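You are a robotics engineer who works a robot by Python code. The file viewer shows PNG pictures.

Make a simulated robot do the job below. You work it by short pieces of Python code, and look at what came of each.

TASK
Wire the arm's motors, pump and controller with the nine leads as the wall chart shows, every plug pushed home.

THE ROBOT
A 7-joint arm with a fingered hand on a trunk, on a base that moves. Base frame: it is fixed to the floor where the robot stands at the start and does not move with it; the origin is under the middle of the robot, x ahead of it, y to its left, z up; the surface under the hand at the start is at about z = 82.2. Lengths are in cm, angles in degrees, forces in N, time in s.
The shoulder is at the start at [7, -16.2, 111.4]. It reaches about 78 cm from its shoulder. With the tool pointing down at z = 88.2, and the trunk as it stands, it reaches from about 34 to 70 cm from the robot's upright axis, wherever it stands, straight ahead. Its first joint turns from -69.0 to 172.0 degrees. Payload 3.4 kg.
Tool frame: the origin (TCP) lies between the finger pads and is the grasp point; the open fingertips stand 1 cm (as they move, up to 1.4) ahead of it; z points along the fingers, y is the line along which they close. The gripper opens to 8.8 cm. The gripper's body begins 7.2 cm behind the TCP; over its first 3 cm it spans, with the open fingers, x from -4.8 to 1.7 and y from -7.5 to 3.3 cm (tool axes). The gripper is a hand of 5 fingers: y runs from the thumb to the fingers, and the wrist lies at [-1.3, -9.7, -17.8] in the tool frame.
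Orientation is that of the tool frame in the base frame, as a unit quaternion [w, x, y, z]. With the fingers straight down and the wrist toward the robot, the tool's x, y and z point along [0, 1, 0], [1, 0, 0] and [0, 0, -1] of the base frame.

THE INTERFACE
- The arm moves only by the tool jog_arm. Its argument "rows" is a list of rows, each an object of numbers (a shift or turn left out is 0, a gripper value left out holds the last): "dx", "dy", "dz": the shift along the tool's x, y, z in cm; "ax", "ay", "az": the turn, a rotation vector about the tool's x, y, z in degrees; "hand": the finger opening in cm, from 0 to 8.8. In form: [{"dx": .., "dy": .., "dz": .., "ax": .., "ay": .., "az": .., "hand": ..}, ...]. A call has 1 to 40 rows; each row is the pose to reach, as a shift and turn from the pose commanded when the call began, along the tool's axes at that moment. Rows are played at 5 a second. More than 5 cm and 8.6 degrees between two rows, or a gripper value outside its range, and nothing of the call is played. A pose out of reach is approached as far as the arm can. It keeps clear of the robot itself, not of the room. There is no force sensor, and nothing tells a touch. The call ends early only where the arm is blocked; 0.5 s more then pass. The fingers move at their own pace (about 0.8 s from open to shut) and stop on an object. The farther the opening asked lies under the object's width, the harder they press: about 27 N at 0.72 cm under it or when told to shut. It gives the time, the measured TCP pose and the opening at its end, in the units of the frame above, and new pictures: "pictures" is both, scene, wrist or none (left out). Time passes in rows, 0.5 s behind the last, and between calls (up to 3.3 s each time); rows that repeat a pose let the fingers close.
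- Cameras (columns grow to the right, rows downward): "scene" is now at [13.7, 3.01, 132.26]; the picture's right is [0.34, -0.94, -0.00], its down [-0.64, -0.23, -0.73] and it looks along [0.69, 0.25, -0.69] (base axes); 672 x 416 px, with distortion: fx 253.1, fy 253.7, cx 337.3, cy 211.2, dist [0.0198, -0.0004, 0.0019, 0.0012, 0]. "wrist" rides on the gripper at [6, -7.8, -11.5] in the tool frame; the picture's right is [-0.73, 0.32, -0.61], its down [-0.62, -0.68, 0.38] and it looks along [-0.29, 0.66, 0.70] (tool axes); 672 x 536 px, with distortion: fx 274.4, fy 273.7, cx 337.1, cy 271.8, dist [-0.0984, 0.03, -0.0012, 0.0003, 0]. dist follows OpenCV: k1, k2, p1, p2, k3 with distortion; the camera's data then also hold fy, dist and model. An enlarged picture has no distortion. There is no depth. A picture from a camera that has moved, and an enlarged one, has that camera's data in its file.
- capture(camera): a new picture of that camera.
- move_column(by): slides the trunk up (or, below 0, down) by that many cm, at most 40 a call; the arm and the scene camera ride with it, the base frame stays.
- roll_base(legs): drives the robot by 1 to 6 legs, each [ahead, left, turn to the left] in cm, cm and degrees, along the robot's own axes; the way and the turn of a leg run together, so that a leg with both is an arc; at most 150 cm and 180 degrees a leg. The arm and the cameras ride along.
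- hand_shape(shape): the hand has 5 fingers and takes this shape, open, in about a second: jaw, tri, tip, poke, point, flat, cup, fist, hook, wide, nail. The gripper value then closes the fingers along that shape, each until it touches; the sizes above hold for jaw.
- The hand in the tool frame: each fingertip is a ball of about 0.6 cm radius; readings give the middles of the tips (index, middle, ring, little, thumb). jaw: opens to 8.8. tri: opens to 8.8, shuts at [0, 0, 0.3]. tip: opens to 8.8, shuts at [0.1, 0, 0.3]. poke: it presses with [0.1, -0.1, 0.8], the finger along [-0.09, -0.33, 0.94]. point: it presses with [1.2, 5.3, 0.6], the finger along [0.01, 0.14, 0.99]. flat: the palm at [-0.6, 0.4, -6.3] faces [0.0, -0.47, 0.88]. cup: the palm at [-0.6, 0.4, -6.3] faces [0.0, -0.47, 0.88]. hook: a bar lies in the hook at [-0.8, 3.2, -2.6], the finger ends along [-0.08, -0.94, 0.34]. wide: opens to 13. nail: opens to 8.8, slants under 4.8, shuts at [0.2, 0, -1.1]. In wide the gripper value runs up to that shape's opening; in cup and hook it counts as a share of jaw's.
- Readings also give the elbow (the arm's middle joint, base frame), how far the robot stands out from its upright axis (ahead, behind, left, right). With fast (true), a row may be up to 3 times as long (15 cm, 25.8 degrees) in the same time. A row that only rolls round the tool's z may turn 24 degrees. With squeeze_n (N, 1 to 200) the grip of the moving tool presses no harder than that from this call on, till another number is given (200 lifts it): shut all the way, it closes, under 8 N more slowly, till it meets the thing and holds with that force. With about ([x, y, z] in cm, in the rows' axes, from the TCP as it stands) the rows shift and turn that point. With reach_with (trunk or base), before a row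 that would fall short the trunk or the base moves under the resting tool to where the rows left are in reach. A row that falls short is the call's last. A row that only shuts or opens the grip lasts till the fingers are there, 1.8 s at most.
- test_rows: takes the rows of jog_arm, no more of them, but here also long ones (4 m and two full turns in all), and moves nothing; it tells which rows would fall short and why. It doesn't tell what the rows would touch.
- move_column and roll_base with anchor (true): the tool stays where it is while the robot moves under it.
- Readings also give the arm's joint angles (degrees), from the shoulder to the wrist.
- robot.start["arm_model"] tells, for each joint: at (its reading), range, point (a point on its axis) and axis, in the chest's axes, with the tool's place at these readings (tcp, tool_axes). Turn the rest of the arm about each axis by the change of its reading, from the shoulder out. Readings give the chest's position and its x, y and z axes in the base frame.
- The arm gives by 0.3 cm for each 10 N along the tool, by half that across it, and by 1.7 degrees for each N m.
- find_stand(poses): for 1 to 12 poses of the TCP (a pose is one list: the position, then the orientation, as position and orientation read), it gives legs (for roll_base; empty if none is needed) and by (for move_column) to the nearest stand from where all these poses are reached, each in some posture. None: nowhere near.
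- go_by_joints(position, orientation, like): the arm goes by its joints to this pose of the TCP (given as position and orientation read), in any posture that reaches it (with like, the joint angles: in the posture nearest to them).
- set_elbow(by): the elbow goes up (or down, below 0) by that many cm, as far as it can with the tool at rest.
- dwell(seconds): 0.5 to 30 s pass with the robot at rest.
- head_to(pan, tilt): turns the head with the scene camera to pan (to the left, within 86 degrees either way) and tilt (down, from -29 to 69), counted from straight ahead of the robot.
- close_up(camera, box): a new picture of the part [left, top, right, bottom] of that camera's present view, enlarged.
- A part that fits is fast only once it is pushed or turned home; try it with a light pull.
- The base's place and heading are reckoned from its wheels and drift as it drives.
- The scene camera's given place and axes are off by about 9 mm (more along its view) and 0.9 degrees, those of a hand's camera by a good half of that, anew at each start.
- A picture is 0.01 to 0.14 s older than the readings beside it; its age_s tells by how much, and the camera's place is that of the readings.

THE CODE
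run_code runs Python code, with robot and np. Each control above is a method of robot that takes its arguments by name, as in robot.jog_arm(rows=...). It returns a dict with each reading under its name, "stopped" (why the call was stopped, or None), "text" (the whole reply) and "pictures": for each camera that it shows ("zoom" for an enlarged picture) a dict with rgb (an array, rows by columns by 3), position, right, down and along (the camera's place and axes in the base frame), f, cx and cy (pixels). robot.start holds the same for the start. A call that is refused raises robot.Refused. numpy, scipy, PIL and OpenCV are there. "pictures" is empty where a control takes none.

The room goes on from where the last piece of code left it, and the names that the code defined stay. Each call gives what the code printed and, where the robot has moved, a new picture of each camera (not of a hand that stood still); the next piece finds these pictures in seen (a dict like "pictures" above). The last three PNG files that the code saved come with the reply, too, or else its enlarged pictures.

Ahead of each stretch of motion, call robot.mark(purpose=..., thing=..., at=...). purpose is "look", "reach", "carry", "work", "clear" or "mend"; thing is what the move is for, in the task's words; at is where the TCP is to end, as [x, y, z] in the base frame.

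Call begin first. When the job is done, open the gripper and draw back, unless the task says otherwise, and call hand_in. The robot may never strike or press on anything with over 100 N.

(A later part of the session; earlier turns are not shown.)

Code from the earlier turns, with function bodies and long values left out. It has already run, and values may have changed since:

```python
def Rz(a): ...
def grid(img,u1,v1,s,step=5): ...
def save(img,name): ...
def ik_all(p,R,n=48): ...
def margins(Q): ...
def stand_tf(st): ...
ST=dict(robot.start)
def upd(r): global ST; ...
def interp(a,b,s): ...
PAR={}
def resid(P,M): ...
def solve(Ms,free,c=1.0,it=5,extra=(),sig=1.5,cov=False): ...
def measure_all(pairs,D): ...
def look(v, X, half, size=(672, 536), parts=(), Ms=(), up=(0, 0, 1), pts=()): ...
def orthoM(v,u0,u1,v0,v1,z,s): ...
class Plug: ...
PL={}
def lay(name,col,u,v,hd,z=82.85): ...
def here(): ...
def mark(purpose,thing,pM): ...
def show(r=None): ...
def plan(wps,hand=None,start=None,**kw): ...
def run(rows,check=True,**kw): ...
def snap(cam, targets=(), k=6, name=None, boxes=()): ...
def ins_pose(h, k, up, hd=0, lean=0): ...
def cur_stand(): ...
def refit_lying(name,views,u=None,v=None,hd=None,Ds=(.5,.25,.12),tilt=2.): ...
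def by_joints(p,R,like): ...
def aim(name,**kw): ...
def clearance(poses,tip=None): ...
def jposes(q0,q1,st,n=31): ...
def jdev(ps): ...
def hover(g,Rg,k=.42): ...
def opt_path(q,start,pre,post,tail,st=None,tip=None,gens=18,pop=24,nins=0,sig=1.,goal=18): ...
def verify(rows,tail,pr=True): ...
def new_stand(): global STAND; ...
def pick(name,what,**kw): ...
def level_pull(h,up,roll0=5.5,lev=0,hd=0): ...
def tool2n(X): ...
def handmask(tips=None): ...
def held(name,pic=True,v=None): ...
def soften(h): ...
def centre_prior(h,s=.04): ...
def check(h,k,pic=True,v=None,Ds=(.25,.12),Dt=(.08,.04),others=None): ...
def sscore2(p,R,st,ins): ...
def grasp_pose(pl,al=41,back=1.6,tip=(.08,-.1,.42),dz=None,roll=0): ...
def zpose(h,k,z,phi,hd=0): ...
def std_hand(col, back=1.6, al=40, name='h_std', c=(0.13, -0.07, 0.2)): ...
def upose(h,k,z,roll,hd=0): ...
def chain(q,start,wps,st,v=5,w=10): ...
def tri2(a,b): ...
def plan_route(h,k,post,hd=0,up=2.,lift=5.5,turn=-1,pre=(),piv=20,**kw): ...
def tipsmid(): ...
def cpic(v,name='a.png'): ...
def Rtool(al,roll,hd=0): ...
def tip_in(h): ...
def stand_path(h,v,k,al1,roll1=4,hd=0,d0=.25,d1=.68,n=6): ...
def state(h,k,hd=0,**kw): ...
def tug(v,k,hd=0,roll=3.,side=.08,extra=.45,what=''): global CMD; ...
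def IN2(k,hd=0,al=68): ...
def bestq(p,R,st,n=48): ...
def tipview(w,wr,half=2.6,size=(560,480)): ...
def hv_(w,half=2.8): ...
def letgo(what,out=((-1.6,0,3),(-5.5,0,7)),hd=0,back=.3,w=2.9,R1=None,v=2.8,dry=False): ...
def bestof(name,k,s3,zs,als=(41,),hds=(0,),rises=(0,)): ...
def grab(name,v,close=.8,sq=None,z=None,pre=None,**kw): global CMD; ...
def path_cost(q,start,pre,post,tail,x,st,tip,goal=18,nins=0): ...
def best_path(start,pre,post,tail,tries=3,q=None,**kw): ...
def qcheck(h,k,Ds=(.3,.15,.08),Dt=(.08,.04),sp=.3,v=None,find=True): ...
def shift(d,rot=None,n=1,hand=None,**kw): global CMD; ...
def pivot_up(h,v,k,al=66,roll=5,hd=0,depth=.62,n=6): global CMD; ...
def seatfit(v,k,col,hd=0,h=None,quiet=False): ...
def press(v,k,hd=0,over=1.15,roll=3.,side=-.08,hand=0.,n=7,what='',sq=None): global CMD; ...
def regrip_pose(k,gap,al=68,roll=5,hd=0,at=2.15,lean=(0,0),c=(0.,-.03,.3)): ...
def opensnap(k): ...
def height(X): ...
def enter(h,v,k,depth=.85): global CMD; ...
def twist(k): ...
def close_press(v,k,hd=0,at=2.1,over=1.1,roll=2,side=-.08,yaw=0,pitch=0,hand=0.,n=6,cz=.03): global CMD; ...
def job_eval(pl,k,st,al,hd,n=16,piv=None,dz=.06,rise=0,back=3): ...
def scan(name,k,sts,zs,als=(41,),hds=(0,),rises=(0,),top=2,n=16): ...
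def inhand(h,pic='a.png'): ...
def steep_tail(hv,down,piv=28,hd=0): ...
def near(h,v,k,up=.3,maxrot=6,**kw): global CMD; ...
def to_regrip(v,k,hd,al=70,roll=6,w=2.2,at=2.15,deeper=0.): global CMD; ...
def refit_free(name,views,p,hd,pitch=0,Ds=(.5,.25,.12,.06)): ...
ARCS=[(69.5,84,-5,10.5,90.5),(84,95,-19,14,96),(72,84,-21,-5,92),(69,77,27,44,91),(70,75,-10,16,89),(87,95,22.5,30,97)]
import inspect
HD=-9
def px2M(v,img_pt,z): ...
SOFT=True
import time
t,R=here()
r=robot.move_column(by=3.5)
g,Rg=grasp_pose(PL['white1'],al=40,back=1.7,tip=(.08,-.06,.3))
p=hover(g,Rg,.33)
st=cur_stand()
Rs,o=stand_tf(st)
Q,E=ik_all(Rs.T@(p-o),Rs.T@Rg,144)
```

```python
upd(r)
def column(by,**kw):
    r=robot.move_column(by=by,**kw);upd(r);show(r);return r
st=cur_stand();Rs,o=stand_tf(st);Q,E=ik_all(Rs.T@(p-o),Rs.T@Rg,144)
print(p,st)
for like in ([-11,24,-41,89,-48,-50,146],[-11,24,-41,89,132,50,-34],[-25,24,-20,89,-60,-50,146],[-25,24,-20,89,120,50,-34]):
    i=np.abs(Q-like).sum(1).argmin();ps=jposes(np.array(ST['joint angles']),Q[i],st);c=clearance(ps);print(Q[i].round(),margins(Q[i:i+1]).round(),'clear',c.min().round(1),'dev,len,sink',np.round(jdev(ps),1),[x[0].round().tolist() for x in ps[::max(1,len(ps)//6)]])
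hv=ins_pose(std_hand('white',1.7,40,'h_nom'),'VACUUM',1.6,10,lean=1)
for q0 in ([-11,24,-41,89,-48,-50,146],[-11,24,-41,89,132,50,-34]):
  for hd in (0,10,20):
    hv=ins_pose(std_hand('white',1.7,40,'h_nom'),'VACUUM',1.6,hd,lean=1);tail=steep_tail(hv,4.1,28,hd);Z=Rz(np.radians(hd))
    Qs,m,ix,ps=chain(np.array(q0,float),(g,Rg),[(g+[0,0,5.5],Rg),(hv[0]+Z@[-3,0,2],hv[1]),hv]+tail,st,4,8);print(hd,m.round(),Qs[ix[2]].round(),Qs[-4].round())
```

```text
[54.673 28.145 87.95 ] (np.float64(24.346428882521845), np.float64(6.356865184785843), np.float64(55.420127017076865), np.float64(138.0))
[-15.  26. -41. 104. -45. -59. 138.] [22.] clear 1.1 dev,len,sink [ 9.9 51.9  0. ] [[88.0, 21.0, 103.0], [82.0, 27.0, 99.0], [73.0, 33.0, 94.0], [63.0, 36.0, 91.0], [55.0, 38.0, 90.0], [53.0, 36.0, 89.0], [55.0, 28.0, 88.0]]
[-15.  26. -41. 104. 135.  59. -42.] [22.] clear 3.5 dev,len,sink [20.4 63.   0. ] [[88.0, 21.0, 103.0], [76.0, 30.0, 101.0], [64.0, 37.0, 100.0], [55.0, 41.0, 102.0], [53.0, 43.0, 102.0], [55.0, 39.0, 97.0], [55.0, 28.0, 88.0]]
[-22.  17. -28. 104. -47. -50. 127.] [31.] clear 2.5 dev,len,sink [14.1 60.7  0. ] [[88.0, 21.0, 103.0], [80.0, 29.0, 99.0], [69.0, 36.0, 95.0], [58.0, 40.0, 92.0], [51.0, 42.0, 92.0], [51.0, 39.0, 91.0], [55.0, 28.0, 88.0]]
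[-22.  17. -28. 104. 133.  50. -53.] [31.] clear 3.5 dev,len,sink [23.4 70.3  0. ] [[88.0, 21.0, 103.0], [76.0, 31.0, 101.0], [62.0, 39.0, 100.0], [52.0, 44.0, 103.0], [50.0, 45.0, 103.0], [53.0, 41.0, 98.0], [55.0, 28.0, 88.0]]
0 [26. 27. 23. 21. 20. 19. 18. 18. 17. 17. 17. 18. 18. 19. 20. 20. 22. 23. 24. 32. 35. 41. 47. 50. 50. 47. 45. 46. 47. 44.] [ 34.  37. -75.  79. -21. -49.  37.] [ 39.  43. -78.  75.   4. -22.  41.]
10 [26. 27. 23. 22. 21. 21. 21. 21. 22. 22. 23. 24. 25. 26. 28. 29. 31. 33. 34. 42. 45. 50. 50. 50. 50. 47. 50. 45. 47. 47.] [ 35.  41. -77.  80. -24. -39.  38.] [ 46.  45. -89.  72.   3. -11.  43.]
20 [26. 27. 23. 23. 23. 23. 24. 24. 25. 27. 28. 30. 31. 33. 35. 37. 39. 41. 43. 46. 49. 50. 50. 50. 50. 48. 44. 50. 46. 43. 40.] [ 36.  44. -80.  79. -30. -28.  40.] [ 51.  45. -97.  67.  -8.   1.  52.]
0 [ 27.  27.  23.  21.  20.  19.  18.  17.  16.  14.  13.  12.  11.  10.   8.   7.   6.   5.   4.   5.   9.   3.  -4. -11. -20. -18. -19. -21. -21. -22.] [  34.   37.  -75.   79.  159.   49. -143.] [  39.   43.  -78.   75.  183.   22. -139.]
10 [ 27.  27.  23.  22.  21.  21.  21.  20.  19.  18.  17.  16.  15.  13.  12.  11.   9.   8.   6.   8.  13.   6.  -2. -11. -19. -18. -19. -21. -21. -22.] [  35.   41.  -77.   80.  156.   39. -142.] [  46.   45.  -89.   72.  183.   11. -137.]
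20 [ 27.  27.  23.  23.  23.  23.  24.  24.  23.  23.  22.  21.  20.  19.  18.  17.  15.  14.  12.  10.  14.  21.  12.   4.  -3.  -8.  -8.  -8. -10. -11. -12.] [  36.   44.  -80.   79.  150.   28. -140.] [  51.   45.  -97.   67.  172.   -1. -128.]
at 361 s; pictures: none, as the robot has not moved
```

```python
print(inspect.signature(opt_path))
HD=15
hv=ins_pose(std_hand('white',1.7,40,'h_nom'),'VACUUM',1.6,HD,lean=1);Z=Rz(np.radians(HD))
tail=[(g,Rg),(g+[0,0,5.5],Rg)]+[interp((g+[0,0,5.5],Rg),(hv[0]+Z@[-3,0,2],hv[1]),s) for s in np.arange(1,9)/8]+[hv]
t0=time.time()
b=best_path(here(),[],[(p,Rg)],tail,nins=1)
print(time.time()-t0);print(b[3][::3].round())
```

```text
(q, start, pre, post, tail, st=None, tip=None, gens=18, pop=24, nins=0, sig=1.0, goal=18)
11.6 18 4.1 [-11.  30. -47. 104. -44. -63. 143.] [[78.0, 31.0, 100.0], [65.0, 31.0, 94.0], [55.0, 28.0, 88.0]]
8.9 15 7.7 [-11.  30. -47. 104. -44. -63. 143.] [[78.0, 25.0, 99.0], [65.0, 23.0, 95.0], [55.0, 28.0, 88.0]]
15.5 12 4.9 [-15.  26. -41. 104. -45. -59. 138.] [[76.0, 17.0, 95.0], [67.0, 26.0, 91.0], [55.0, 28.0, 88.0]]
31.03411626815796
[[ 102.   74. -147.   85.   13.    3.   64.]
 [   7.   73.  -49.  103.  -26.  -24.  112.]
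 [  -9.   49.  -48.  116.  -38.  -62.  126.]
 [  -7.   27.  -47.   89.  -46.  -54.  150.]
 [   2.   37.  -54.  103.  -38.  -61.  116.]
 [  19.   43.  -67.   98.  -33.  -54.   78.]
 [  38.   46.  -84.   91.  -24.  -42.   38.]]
at 361 s; pictures: none, as the robot has not moved
```

```python
rows=plan(b[4],v=3.2,w=7)
ok=verify(rows,tail)
if ok:
    mark('reach','white lead plug for VACUUM',p);run(rows);CMD=(p,Rg)
    va=aim('white1')
```

```text
[  98.   76. -143.   86.   14.    1.   64.]
   [ 34.  79. -73.  95. -10. -10.  91.]
   [  9.  73. -54. 106. -30. -30. 119.]
   [ -0.  63. -55. 116. -34. -56. 125.]
   [ -5.  47. -55. 113. -39. -66. 134.]
   [ -7.  34. -54. 105. -42. -67. 146.]
   [  6.  40. -60. 103. -36. -64. 120.]
   [ 41.  46. -89.  91. -24. -43.  42.]
end [ -7.  33. -54. 104. -42. -67. 147.] margin 2.0 max step 15.0
every row is in reach
t 365.5 M [54.59  28.322 87.91 ] w 2.26 q [-13.2, 27.7, -43.9, 103.6, -45.1, -60.2, 140.8] chest z 138.12 tips [-0.05, 1.64, 0.39] [-0.03, -1.73, 0.19]
white1 at [57.809 30.852 82.805] heading 72.0 pitch 0.0 roll 0.0 n 2 med 1.49 in 0.50
at 366 s; pictures: scene, wrist, a.png
```

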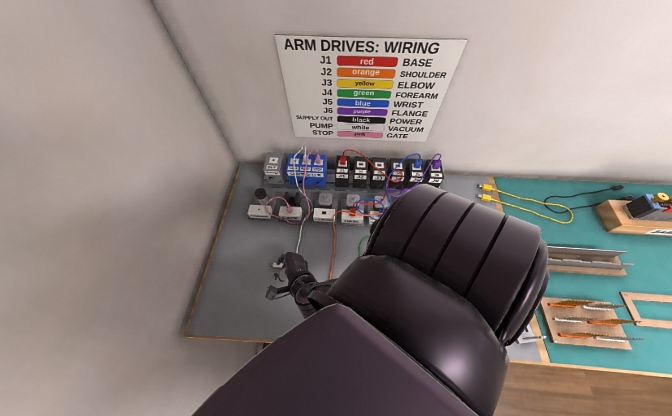

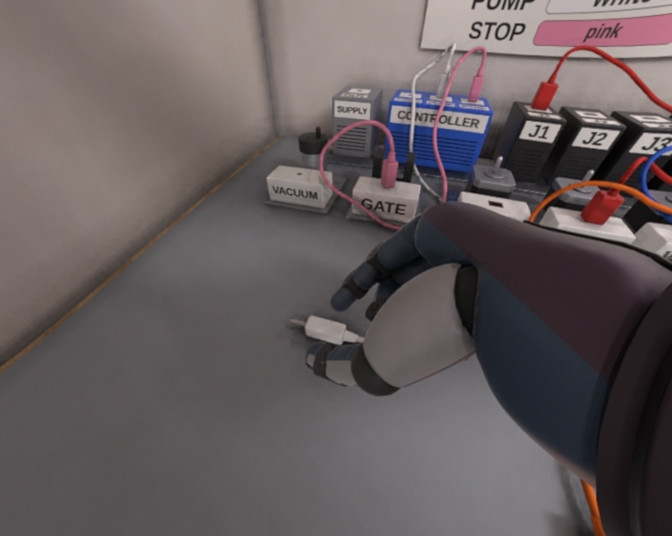

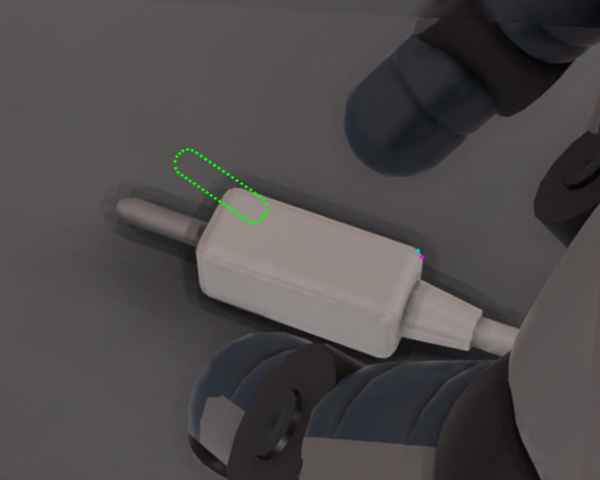

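```python
print(SOFT, va.keys())
Ms=refit_lying('white1',[va],u=57.28,v=30.94,hd=88.1)
save(look(va,PL['white1'].local()[0]+[0,-1,0],3.5,(600,500),Ms=Ms),'a.png')
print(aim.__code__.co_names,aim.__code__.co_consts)
```

```text
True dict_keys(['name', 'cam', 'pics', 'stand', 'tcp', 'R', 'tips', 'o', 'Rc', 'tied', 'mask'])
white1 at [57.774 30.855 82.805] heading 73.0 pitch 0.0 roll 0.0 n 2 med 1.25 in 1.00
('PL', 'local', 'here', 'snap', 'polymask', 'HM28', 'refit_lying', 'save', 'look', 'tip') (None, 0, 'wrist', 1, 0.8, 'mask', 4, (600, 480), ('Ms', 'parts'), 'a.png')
at 366 s; pictures: a.png
```

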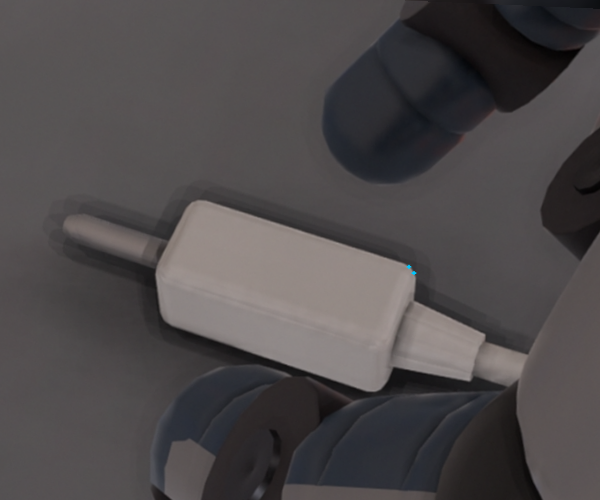

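```python
pl=lay('white1x','white',57.28,30.94,88.1,82.804)
a=look(va,pl.local()[0]+[0,-1,0],3.5,(600,500),parts=[pl.body,pl.tip]);save(a,'a.png')
print(type(va['mask']),np.shape(va['mask']),np.mean(va['mask']))
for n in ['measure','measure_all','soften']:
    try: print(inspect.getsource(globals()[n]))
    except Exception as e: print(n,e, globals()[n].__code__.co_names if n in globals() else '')
print(vars(pl.body))
```

```text
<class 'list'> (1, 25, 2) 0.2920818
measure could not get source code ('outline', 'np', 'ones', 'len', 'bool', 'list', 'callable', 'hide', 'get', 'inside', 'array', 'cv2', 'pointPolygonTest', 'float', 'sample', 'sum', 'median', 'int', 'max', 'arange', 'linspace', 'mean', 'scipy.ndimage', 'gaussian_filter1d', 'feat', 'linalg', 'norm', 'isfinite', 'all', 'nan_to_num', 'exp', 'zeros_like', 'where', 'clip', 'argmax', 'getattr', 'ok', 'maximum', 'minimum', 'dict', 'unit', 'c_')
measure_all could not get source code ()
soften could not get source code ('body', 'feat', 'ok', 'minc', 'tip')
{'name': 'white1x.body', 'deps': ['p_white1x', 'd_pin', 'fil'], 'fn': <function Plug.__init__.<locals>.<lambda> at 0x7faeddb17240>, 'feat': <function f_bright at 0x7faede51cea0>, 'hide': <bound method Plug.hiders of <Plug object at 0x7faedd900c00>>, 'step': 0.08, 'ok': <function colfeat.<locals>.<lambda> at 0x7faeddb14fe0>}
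at 366 s; pictures: a.png
```

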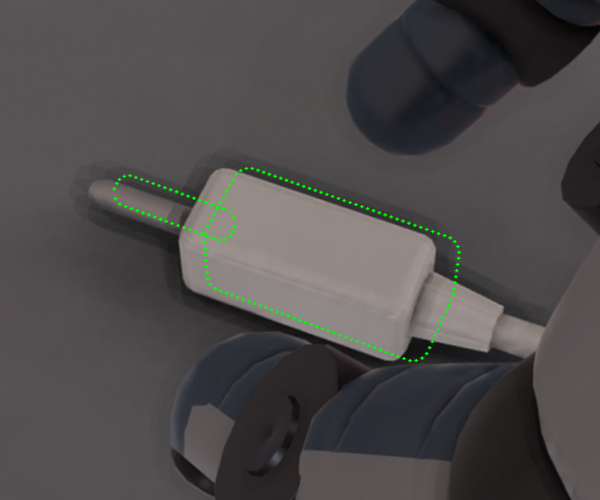

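```python
def refit2(name,views,u,v,hd,Ds=(.5,.25,.12,.06),okf=None,feat=None,z=None,tilt=1.5):
    old=PL[name];k=int(old.name.split('#')[1])+1 if '#' in old.name else 1
    n=Plug('%s#%d'%(name,k),old.col,[u,v,z or PAR['ztab'][0]+PAR[old.dn][2]/2],Rz(np.radians(hd)),sig=[1,1,.03,tilt,tilt,15]);PL[name]=n
    if okf=='none': del n.body.ok
    elif okf is not None: n.body.ok=okf
    if feat is not None: n.body.feat=feat
    for D in Ds:
        Ms=measure_all([(w,n.body) for w in views],D);sd,_,_=solve(Ms,[n.pn],c=2,it=4,cov=True)
    r=np.concatenate([resid(PAR,M) for M in Ms]);p,R=n.local()
    print(name,'at',p,'heading %.1f'%n.heading(),'pitch %.1f roll %.1f'%(np.degrees(np.arcsin(R[2,0])),np.degrees(np.arcsin(R[2,1]))),'n',len(r),'med %.2f'%np.median(abs(r)),'in %.2f'%(abs(r)<1.5).mean(),sd[n.pn].round(2));return Ms
del PL['white1x']
Ms=refit2('white1',[va],57.25,31.25,88.1,okf='none')
save(look(va,PL['white1'].local()[0]+[0,-1,0],3.5,(600,500),Ms=Ms,parts=[PL['white1'].tip]),'a.png')
```

```text
white1 at [57.154 31.203 82.819] heading 89.0 pitch -0.2 roll 1.4 n 59 med 0.26 in 1.00 [0.02 0.01 0.03 0.96 1.06 0.68]
at 366 s; pictures: a.png
```

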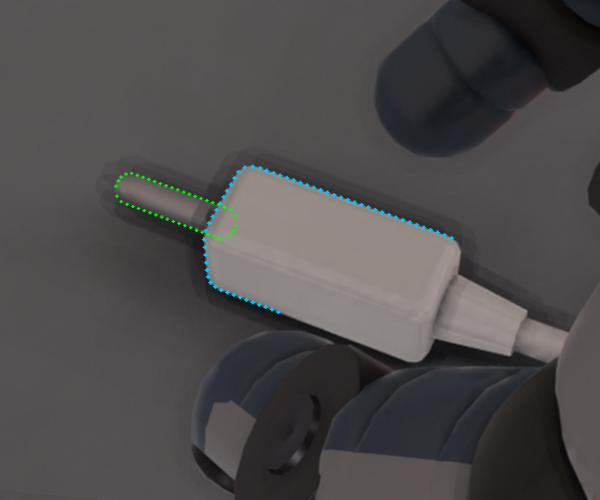

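```python
mark('reach','white lead plug for VACUUM',g)
g,Rg=grab('white1',va,close=.5,sq=17,z=83.17,al=40,back=1.7,tip=(.08,-.06,.3))
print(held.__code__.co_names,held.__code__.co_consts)
try:
    H,vh=held('white1')
except Exception as e: print('fit',e)
```

```text
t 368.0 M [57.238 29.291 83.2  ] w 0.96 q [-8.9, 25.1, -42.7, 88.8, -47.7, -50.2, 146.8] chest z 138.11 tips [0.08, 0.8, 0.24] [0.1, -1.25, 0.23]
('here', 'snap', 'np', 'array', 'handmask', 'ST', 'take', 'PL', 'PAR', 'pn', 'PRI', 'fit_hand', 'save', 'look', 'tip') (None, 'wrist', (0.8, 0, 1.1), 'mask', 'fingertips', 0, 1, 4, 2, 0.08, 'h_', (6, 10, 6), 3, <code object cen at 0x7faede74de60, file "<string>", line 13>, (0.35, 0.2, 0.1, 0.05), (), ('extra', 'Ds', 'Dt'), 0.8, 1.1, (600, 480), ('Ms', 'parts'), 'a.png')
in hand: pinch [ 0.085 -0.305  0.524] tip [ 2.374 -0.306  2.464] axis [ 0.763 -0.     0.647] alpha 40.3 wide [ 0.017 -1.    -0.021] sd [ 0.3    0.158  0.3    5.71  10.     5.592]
at 368 s; pictures: scene, wrist, a.png
```

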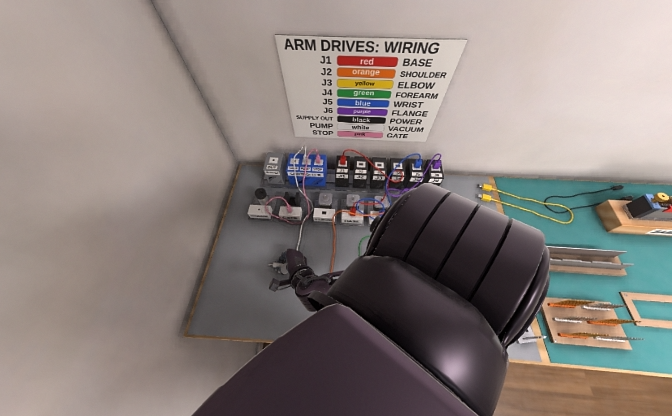

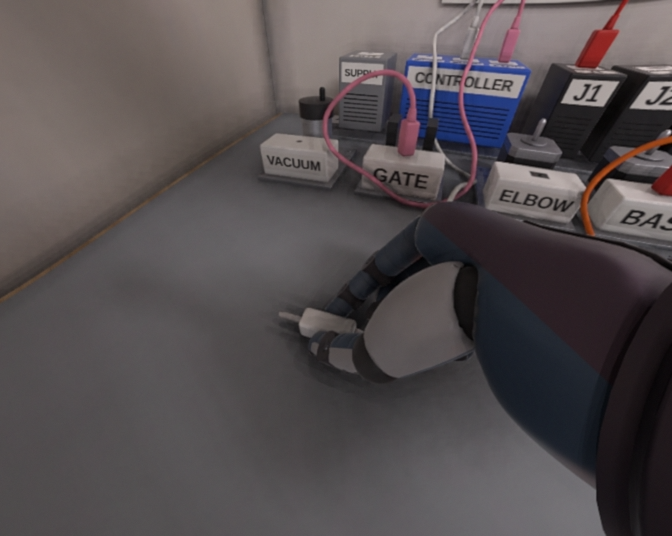

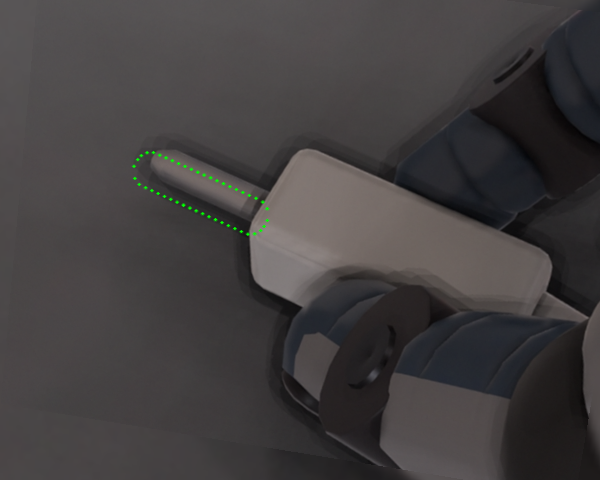

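```python
soften(H)
print(H.body.ok, getattr(H.body,'minc',None))
vh=inhand(H)
p_,Rp=H.local();print(p_,np.degrees(np.arctan2(Rp[2,0],Rp[0,0])),Rp[:,1])
```

```text
None 5
in hand: pinch [-0.019 -0.203  0.345] tip [ 2.334 -0.266  2.205] axis [ 0.784 -0.021  0.62 ] alpha 38.3 wide [-0.031 -1.     0.005] sd [0.019 0.035 0.058 1.158 0.541 0.871]
w154_ n 80 med 0.66 in 0.95 vn [0. 0. 0. 0. 0. 0.]
fingers at [-1.58  0.02  0.15]
[ 1.236 -0.237  1.337] 38.31694235173248 [-0.031 -1.     0.005]
at 368 s; pictures: a.png
```

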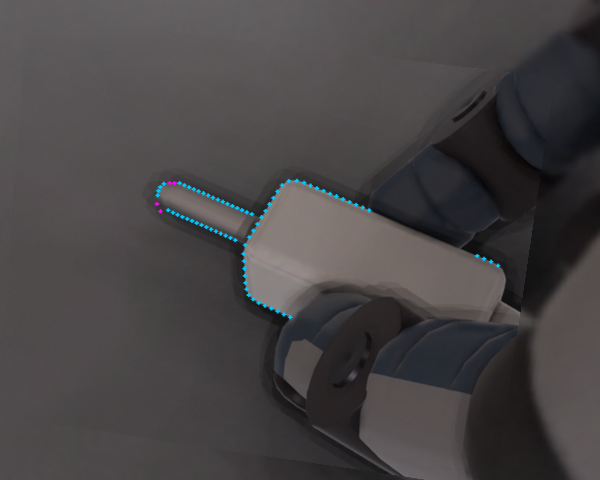

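```python
HD=6;Z=Rz(np.radians(HD))
ARCS[3]=(70,78,27,35.5,92)
hv=ins_pose(H,'VACUUM',1.6,HD,lean=1);tail=steep_tail(hv,4.1,30,HD)
t,R=here();print(hv[0])
b=best_path((t,R),[(t+[0,0,3.5],R)],[(hv[0]+[-2.5,1.6,1.5],hv[1]),hv],tail,tip=tip_in(H),nins=3,tries=2)
rows=plan(b[4],v=3.2,w=7);ok=verify(rows,tail);print(len(rows))
```

```text
[73.755 38.485 90.44 ]
9.1 19 3.9 [ 35.  38. -78.  79. -27. -45.  41.] [[57.0, 29.0, 87.0], [62.0, 33.0, 90.0], [67.0, 36.0, 92.0], [71.0, 40.0, 92.0], [74.0, 38.0, 90.0]]
   [ -9.  26. -42.  92. -46. -52. 145.]
   [ -5.  31. -46. 100. -39. -59. 126.]
   [  3.  34. -51. 101. -35. -62. 107.]
   [ 11.  37. -57. 100. -32. -62.  90.]
   [ 19.  38. -63.  96. -29. -60.  73.]
   [ 27.  38. -69.  91. -26. -57.  57.]
   [ 34.  37. -76.  85. -24. -52.  42.]
   [ 35.  38. -78.  79. -27. -45.  41.]
   [ 42.  41. -85.  65.   0. -10.  45.]
end [ 35.  38. -78.  79. -27. -45.  41.] margin 19.0 max step 4.0
every row is in reach
22
at 368 s; pictures: scene, wrist
```

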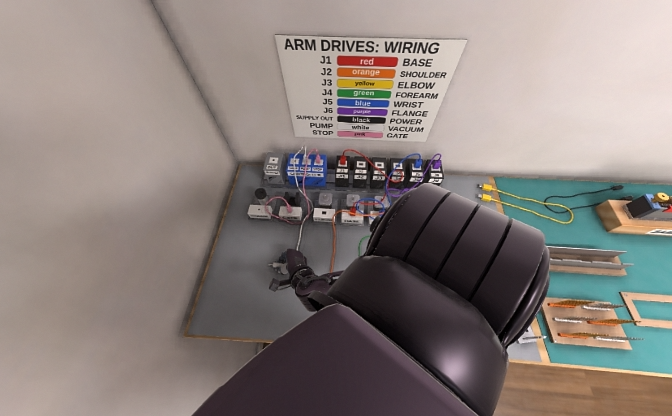

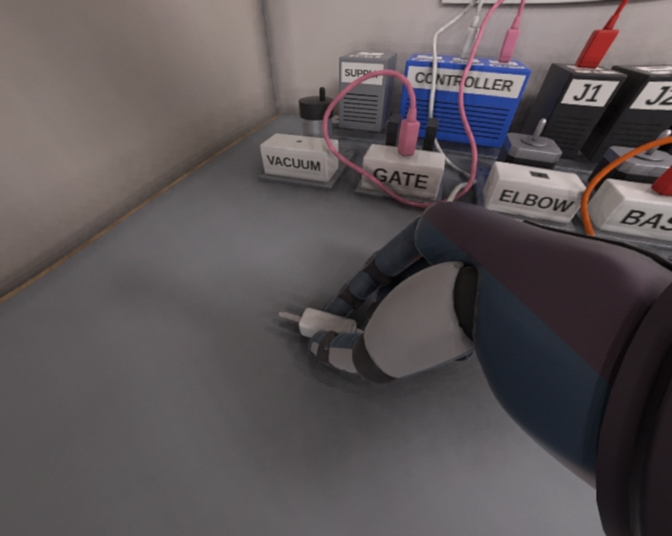

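```python
mark('carry','white lead to VACUUM',hv[0]);run(rows);CMD=hv
v=qcheck(H,'VACUUM',Ds=(.3,.2,.1),Dt=(.06,.03));cpic(v)
```

```text
t 373.8 M [73.661 38.528 90.39 ] w 0.78 q [34.1, 38.4, -77.2, 79.1, -26.7, -45.3, 40.9] chest z 138.14 tips [0.1, 0.98, 0.29] [0.09, -1.1, 0.25]
w155_ n 67 med 0.56 in 0.91 vn [ 0.027  0.064 -0.003  0.031  0.006 -0.005]
good 85 of 92 alpha 36.1 fingers at [-1.6  -0.05  0.25] w 0.78
tip - VACUUM [-0.036  0.191  1.532] lean (tip towards u,v) deg [-3.5 -0.6] twist -0.6
at 374 s; pictures: scene, wrist, a.png
```

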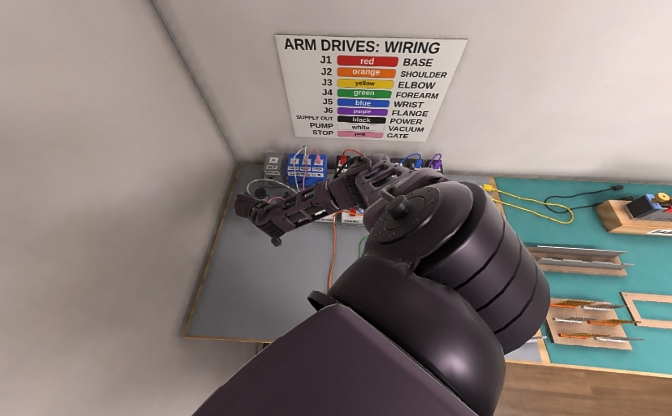

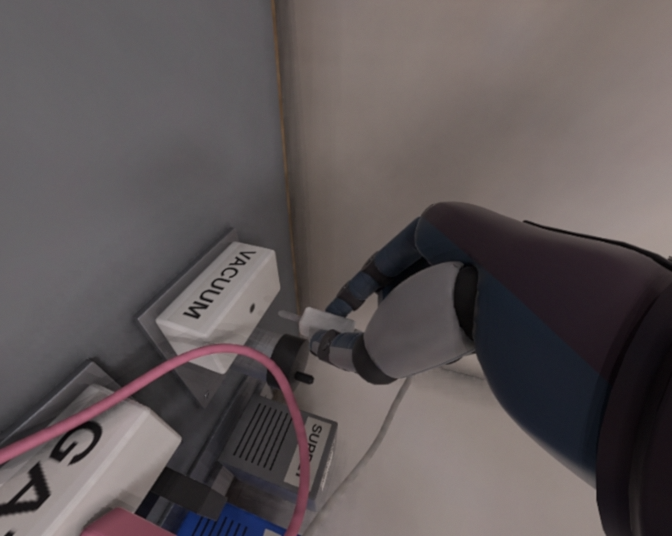

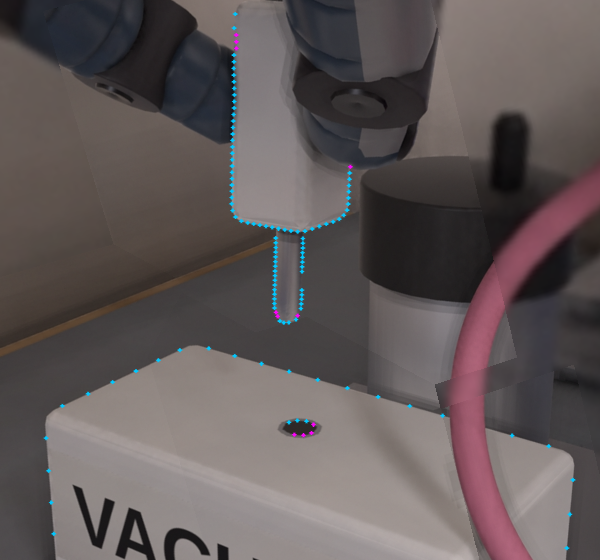

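```python
near(H,v,'VACUUM',up=.35,maxrot=4)
v=qcheck(H,'VACUUM',Ds=(.2,.1),Dt=(.06,.03));cpic(v)
```

```text
t 375.1 M [73.599 38.254 89.17 ] w 0.98 q [31.9, 35.9, -76.9, 75.0, -34.1, -46.3, 43.9] chest z 138.14 tips [0.11, 0.82, 0.34] [0.13, -1.21, 0.17]
w156_ n 72 med 0.31 in 0.90 vn [ 0.01   0.067 -0.024  0.01  -0.017 -0.016]
good 72 of 77 alpha 36.5 fingers at [-1.54  0.    0.18] w 0.98
tip - VACUUM [-0.017 -0.183  0.361] lean (tip towards u,v) deg [ 0.9 -0.6] twist 1.2
at 375 s; pictures: scene, wrist, a.png
```

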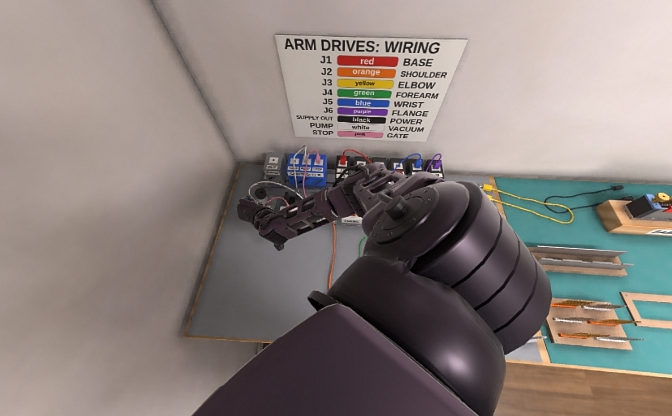

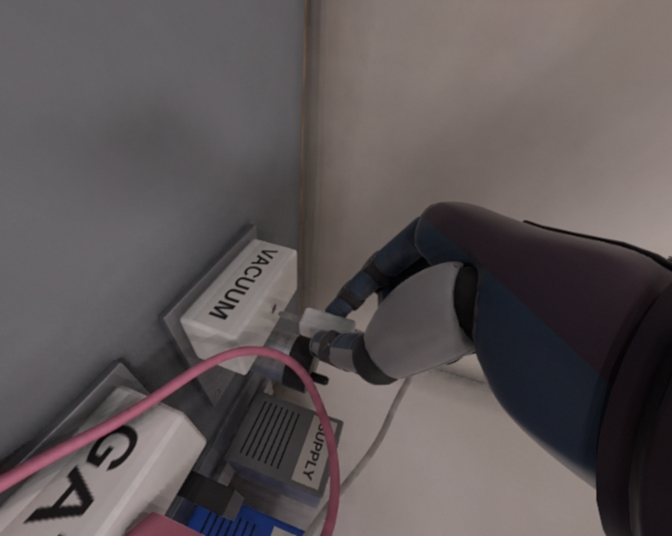

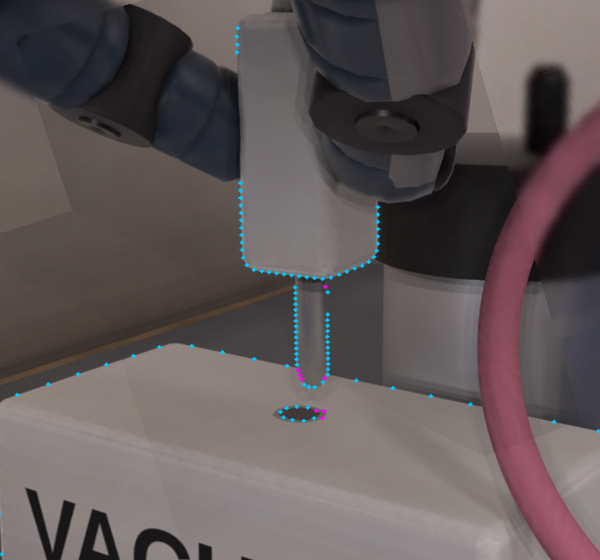

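```python
enter(H,v,'VACUUM',.88)
v=state(H,'VACUUM',HD)
```

```text
t 376.8 M [73.625 38.476 88.21 ] w 0.84 q [31.5, 34.2, -76.6, 71.6, -36.2, -44.9, 45.7] chest z 138.22 tips [0.11, 0.82, 0.34] [-0.05, -1.12, 0.2]
w157_ n 58 med 0.35 in 0.95 vn [-0.046 -0.031 -0.013 -0.036 -0.006 -0.006]
VACUUM: gap 0.939 off [-0.049  0.024] lean [ 1.4 -0.5] points 39
fingers at [-1.5  -0.04  0.09] defl [-0.02  0.01  0.31] w 0.84 [0.11, 0.82, 0.34] [-0.05, -1.12, 0.2]
at 377 s; pictures: scene, wrist, a.png
```

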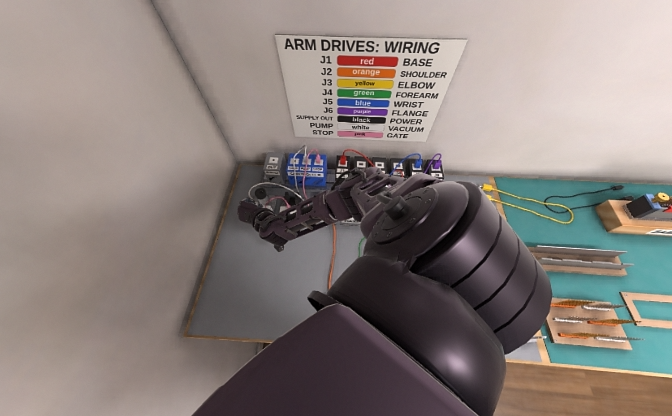

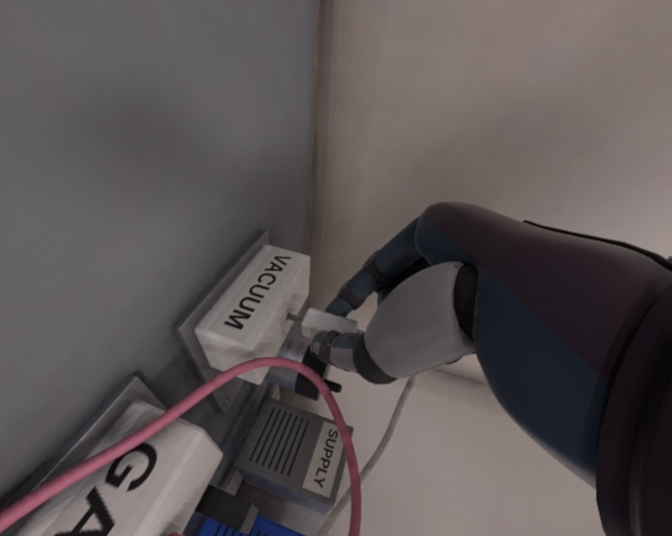

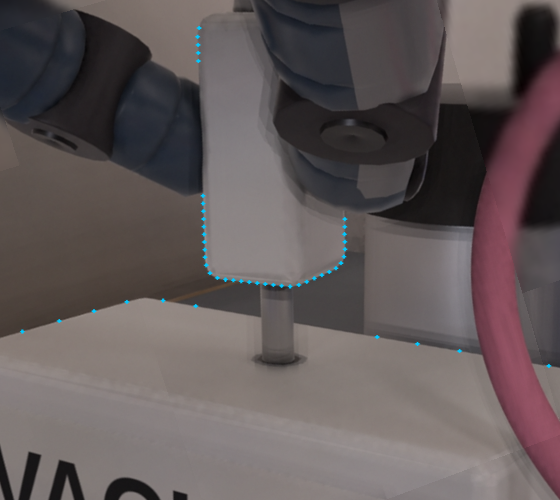

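```python
mark('work','enter white plug in VACUUM',CMD[0]+[.05,0,-.4]);shift([.06,-.03,-.4],n=2)
v=state(H,'VACUUM',HD)
```

```text
t 377.8 M [73.558 38.496 87.8  ] w 0.81 q [32.5, 33.7, -78.6, 70.1, -36.6, -44.9, 47.9] chest z 138.19 tips [0.11, 0.82, 0.34] [-0.05, -1.12, 0.2]
w158_ n 51 med 0.19 in 0.90 vn [-0.002  0.027 -0.041 -0.074 -0.009  0.006]
VACUUM: gap 0.585 off [-0.047  0.037] lean [ 0.7 -1.4] points 40
fingers at [-1.44 -0.04  0.09] defl [-0.05  0.07  0.3 ] w 0.81 [0.11, 0.82, 0.34] [-0.05, -1.12, 0.2]
at 378 s; pictures: scene, wrist, a.png
```

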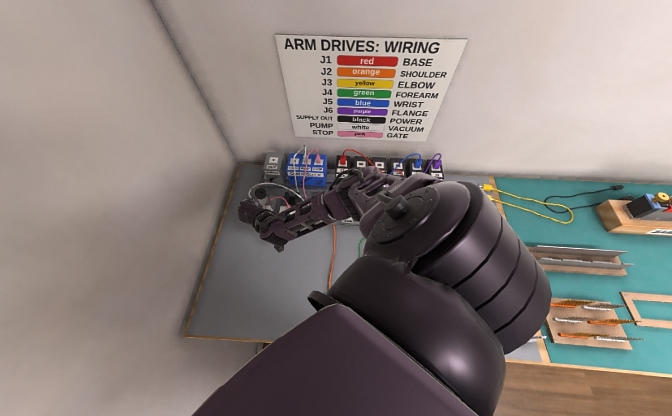

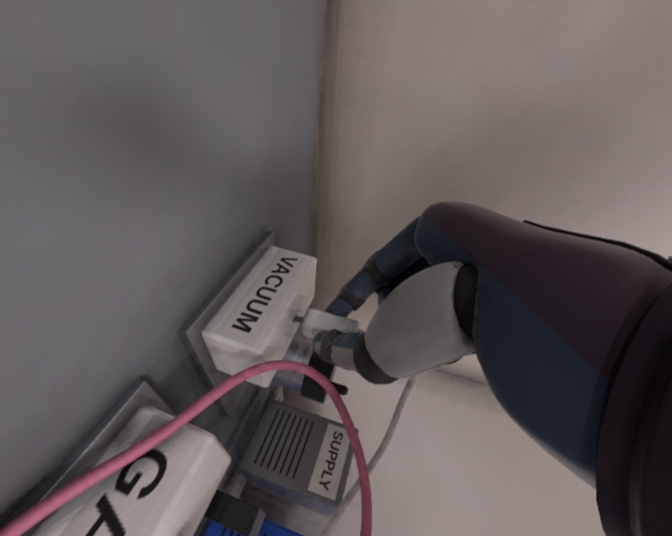

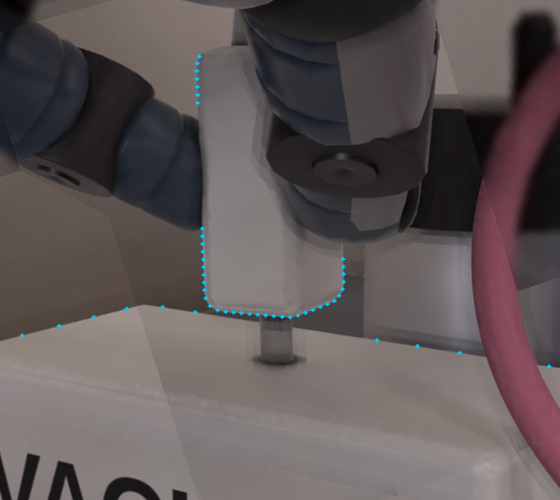

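```python
print(twist('VACUUM'));HD=3
to_regrip(v,'VACUUM',HD,w=2.2)
v=state(H,'VACUUM',HD,v=opensnap('VACUUM'));print(twist('VACUUM'))
```

```text
3.641040004834241
t 380.6 M [73.876 38.305 88.73 ] w 2.11 q [44.4, 44.0, -86.0, 72.2, 5.9, -16.9, 43.3] chest z 137.99 tips [0.0, 1.71, 0.42] [-0.05, -1.84, 0.34]
w159_ n 56 med 0.35 in 1.00 vn [ 0.056  0.03  -0.03   0.001 -0.014  0.009]
VACUUM: gap 0.613 off [ 0.047 -0.037] lean [-3.6  0.7] points 49
fingers at [-2.1  -0.13  0.09] defl [0.09 0.04 0.05] w 2.11 [0.0, 1.71, 0.42] [-0.05, -1.84, 0.34]
4.389157538460859
at 381 s; pictures: scene, wrist, a.png
```

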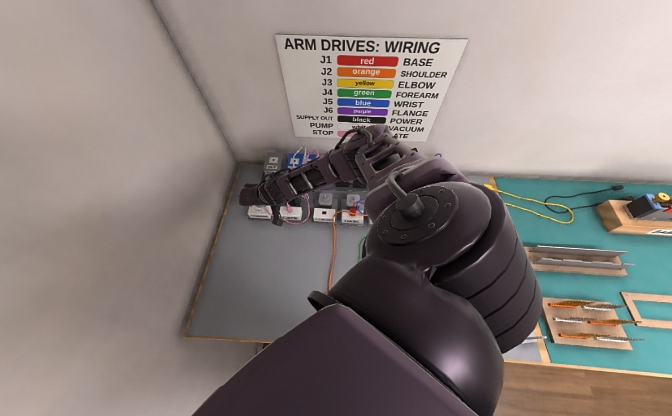

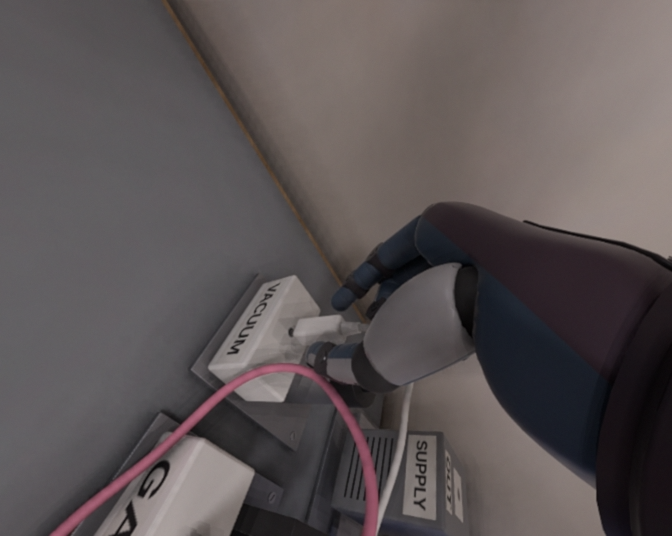

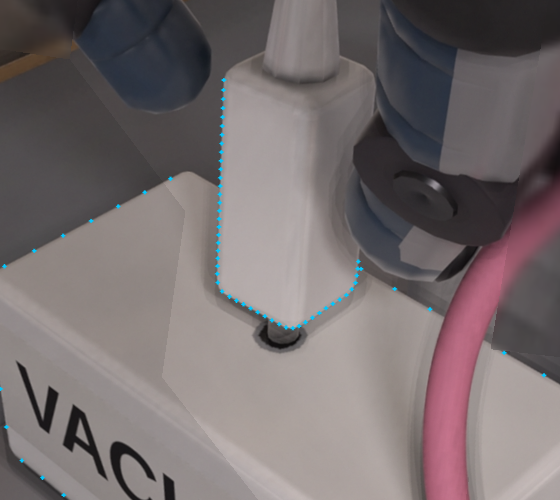

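```python
close_press(v,'VACUUM',HD,over=1.2,side=-.1,pitch=6,cz=0)
v=state(H,'VACUUM',HD)
```

```text
t 384.1 M [73.584 38.07  87.84 ] w 0.25 q [45.2, 42.9, -88.4, 65.8, 12.3, -7.3, 42.9] chest z 138.07 tips [-0.01, 0.88, 0.44] [-0.19, -0.75, 0.13]
w160_ n 53 med 0.32 in 1.00 vn [ 0.068  0.08  -0.055  0.015 -0.02  -0.011]
VACUUM: gap -0.009 off [0.015 0.027] lean [-0.8  0.1] points 36
fingers at [-1.92  0.03  0.18] defl [-0.17 -0.03  0.89] w 0.25 [-0.01, 0.88, 0.44] [-0.19, -0.75, 0.13]
at 384 s; pictures: scene, wrist, a.png
```

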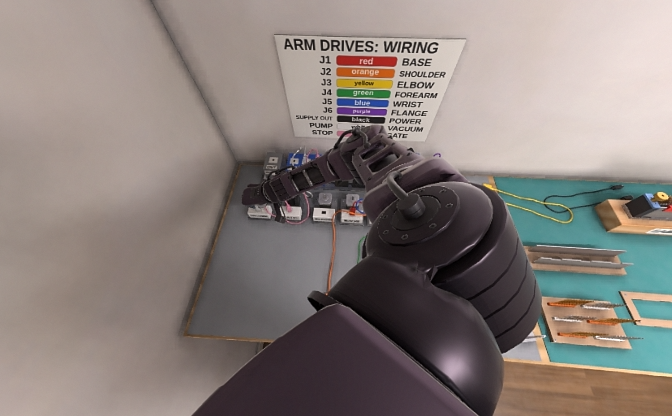

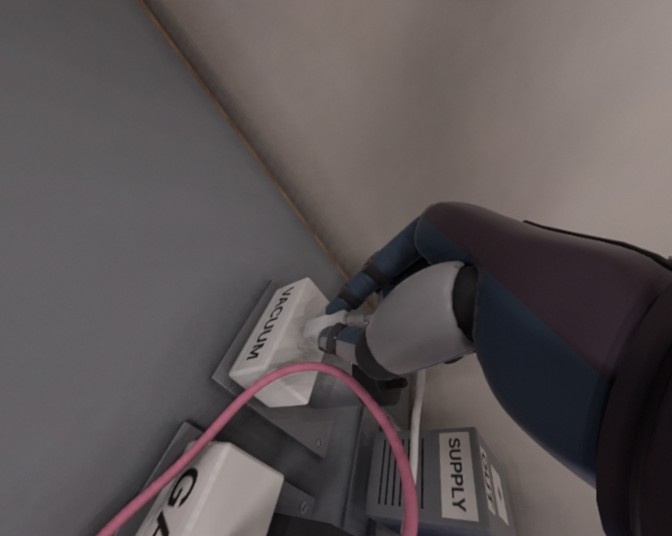

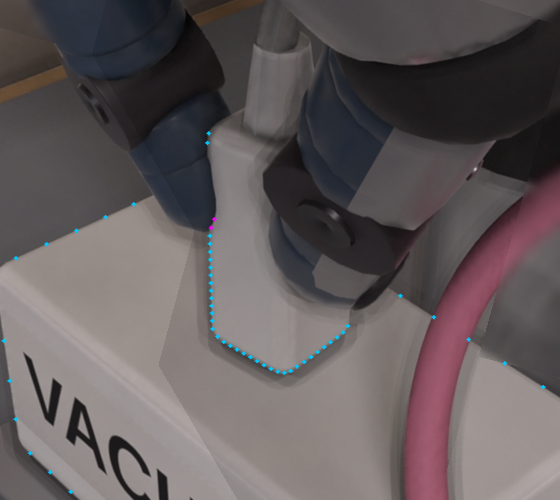

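```python
tug(v,'VACUUM',HD,roll=2,side=.1,extra=.38,what='white')
v=state(H,'VACUUM',HD)
vs=snap('scene',[np.array([48,14,83.]),np.array([60,14,83.]),np.array([70,14,85.])])
im=orthoM(vs,38,78,-6,34,82.8,16);save(grid(im,78,34,16),'b.png')
```

```text
t 384.9 M [73.688 38.101 88.02 ] w 0.23 q [49.0, 43.6, -93.5, 68.1, 15.5, -9.9, 43.0] chest z 138.15 tips [0.06, 0.99, 0.37] [-0.05, -0.84, 0.19]
w161_ n 54 med 0.37 in 1.00 vn [ 0.098  0.087 -0.013  0.027 -0.028  0.001]
VACUUM: gap 0.042 off [0.005 0.016] lean [-2.4 -0.4] points 38
fingers at [-2.09 -0.05  0.18] defl [-0.02 -0.05 -0.31] w 0.23 [0.06, 0.99, 0.37] [-0.05, -0.84, 0.19]
at 385 s; pictures: scene, wrist, a.png, b.png
```

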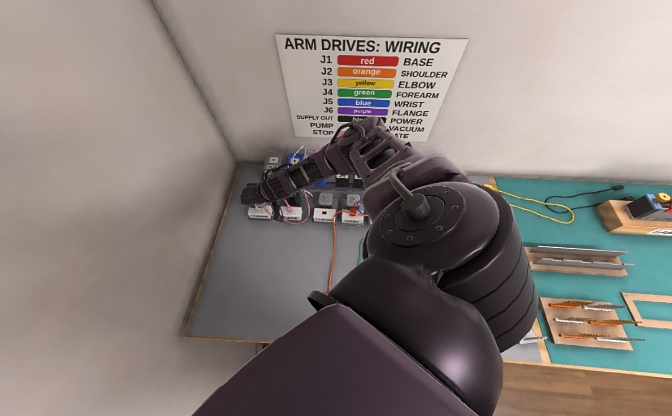

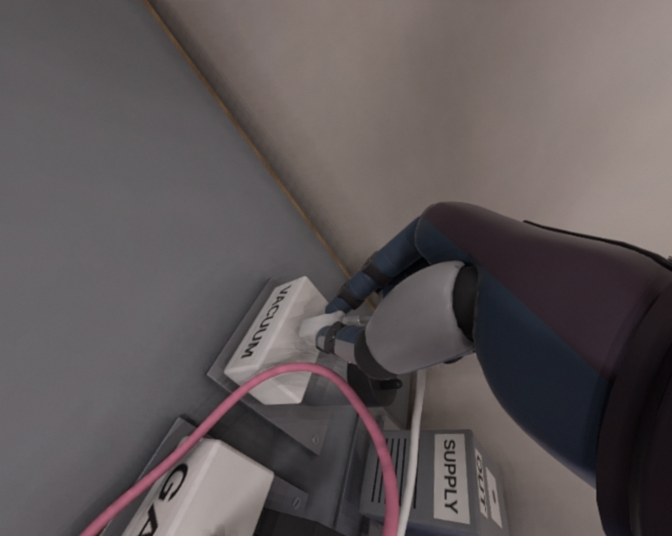

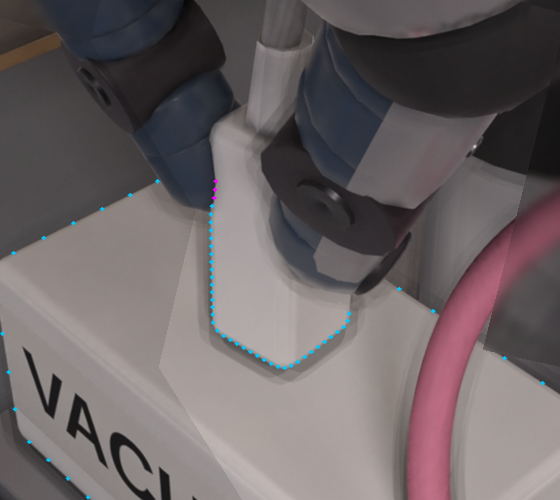

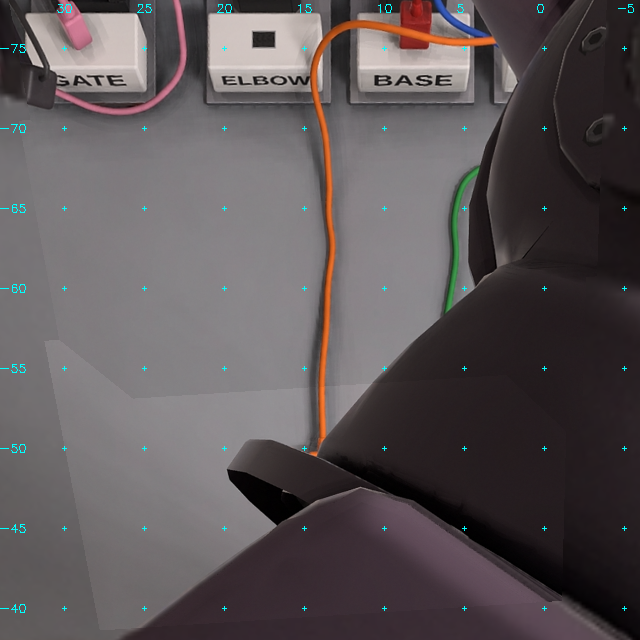

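```python
SOFT=False
print(PL['orange2'].local()[0],PL['orange2'].heading())
old=PL['orange2']
for hd_ in (178,-165):
    PL['orange2']=Plug('orange2#%d'%(50+hd_%7),'orange',[46.8,14.3,82.91],Rz(np.radians(hd_)))
    print(hd_);o=scan('orange2','J2',[cur_stand()[:3]],(134,138.1,141,144),als=(22,30,40),hds=(-10,0,10),top=8)
```

```text
[46.776 14.481 82.899] -155.64435990724624
178
orange2 J2 37 [24.  7. 55.] 141 40 -10 0 [ 12.  52. -85.  75.   2.  27.  73.] [-19.  68. -26.  82. -53. -23.  73.]
orange2 J2 31 [24.  7. 55.] 138.1 40 0 0 [-10.  51. -48.  84. 133. -29. -69.] [ 23.  83. -86.  84. 108.  33. -74.]
orange2 J2 31 [24.  7. 55.] 144 40 -10 0 [ 12.  46. -87.  63.   4.  32.  71.] [-20.  53.  -9.  74. -55. -11.  58.]
orange2 J2 30 [24.  7. 55.] 144 30 -10 0 [ 10.  49. -86.  74.  17.  18.  52.] [-18.  33.  14.  72. -77.  -1.  47.]
orange2 J2 29 [24.  7. 55.] 141 30 0 0 [-11.  49. -50.  85. 125. -19. -70.] [ 28.  74. -99.  76. 112.  48. -79.]
orange2 J2 29 [24.  7. 55.] 141 30 -10 0 [ 10.  55. -84.  85.  17.  13.  51.] [-24.  53.  -7.  81. -62. -21.  58.]
orange2 J2 29 [24.  7. 55.] 144 22 -10 0 [-26.  23.  -7.  82.  78. -41. -61.] [-15.  26.  20.  69.   8.   7. -53.]
orange2 J2 26 [24.  7. 55.] 138.1 30 -10 0 [  9.  59. -82.  93.  17.   9.  52.] [-25.  67. -20.  88. -54. -33.  65.]
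-165
orange2 J2 30 [24.  7. 55.] 144 30 -10 0 [-10.  35. -31.  70.  98. -47. -70.] [-18.  32.  15.  72.  -2.  -0. -30.]
orange2 J2 29 [24.  7. 55.] 144 22 -10 0 [-15.  35. -29.  78.  89. -40. -67.] [-15.  25.  22.  69.  -9.   7. -38.]
orange2 J2 26 [24.  7. 55.] 141 30 -10 0 [-14.  37. -27.  80.  92. -48. -62.] [-22.  35.  17.  81.   1.  -6. -30.]
orange2 J2 26 [24.  7. 55.] 141 22 -10 0 [-19.  38. -25.  88.  83. -42. -58.] [-19.  27.  23.  78.  -7.   1. -36.]
orange2 J2 24 [24.  7. 55.] 141 40 0 0 [  36.   46. -119.   69.   13.   34.   67.] [-26.  49.   9.  77. -72.   7.  62.]
orange2 J2 24 [24.  7. 55.] 141 40 -10 0 [ -8.  36. -30.  69. 102. -57. -66.] [-25.  46.  10.  82.  13. -10. -23.]
orange2 J2 24 [24.  7. 55.] 144 40 -10 0 [ -3.  33. -35.  57. 107. -57. -74.] [-20.  44.   6.  74.  10.  -5. -22.]
orange2 J2 24 [24.  7. 55.] 138.1 22 -10 0 [  42.   55. -123.   96.   73.   11.   -6.] [-26.  58. -12.  86. -65. -33.  59.]
at 385 s; pictures: none, as the robot has not moved
```

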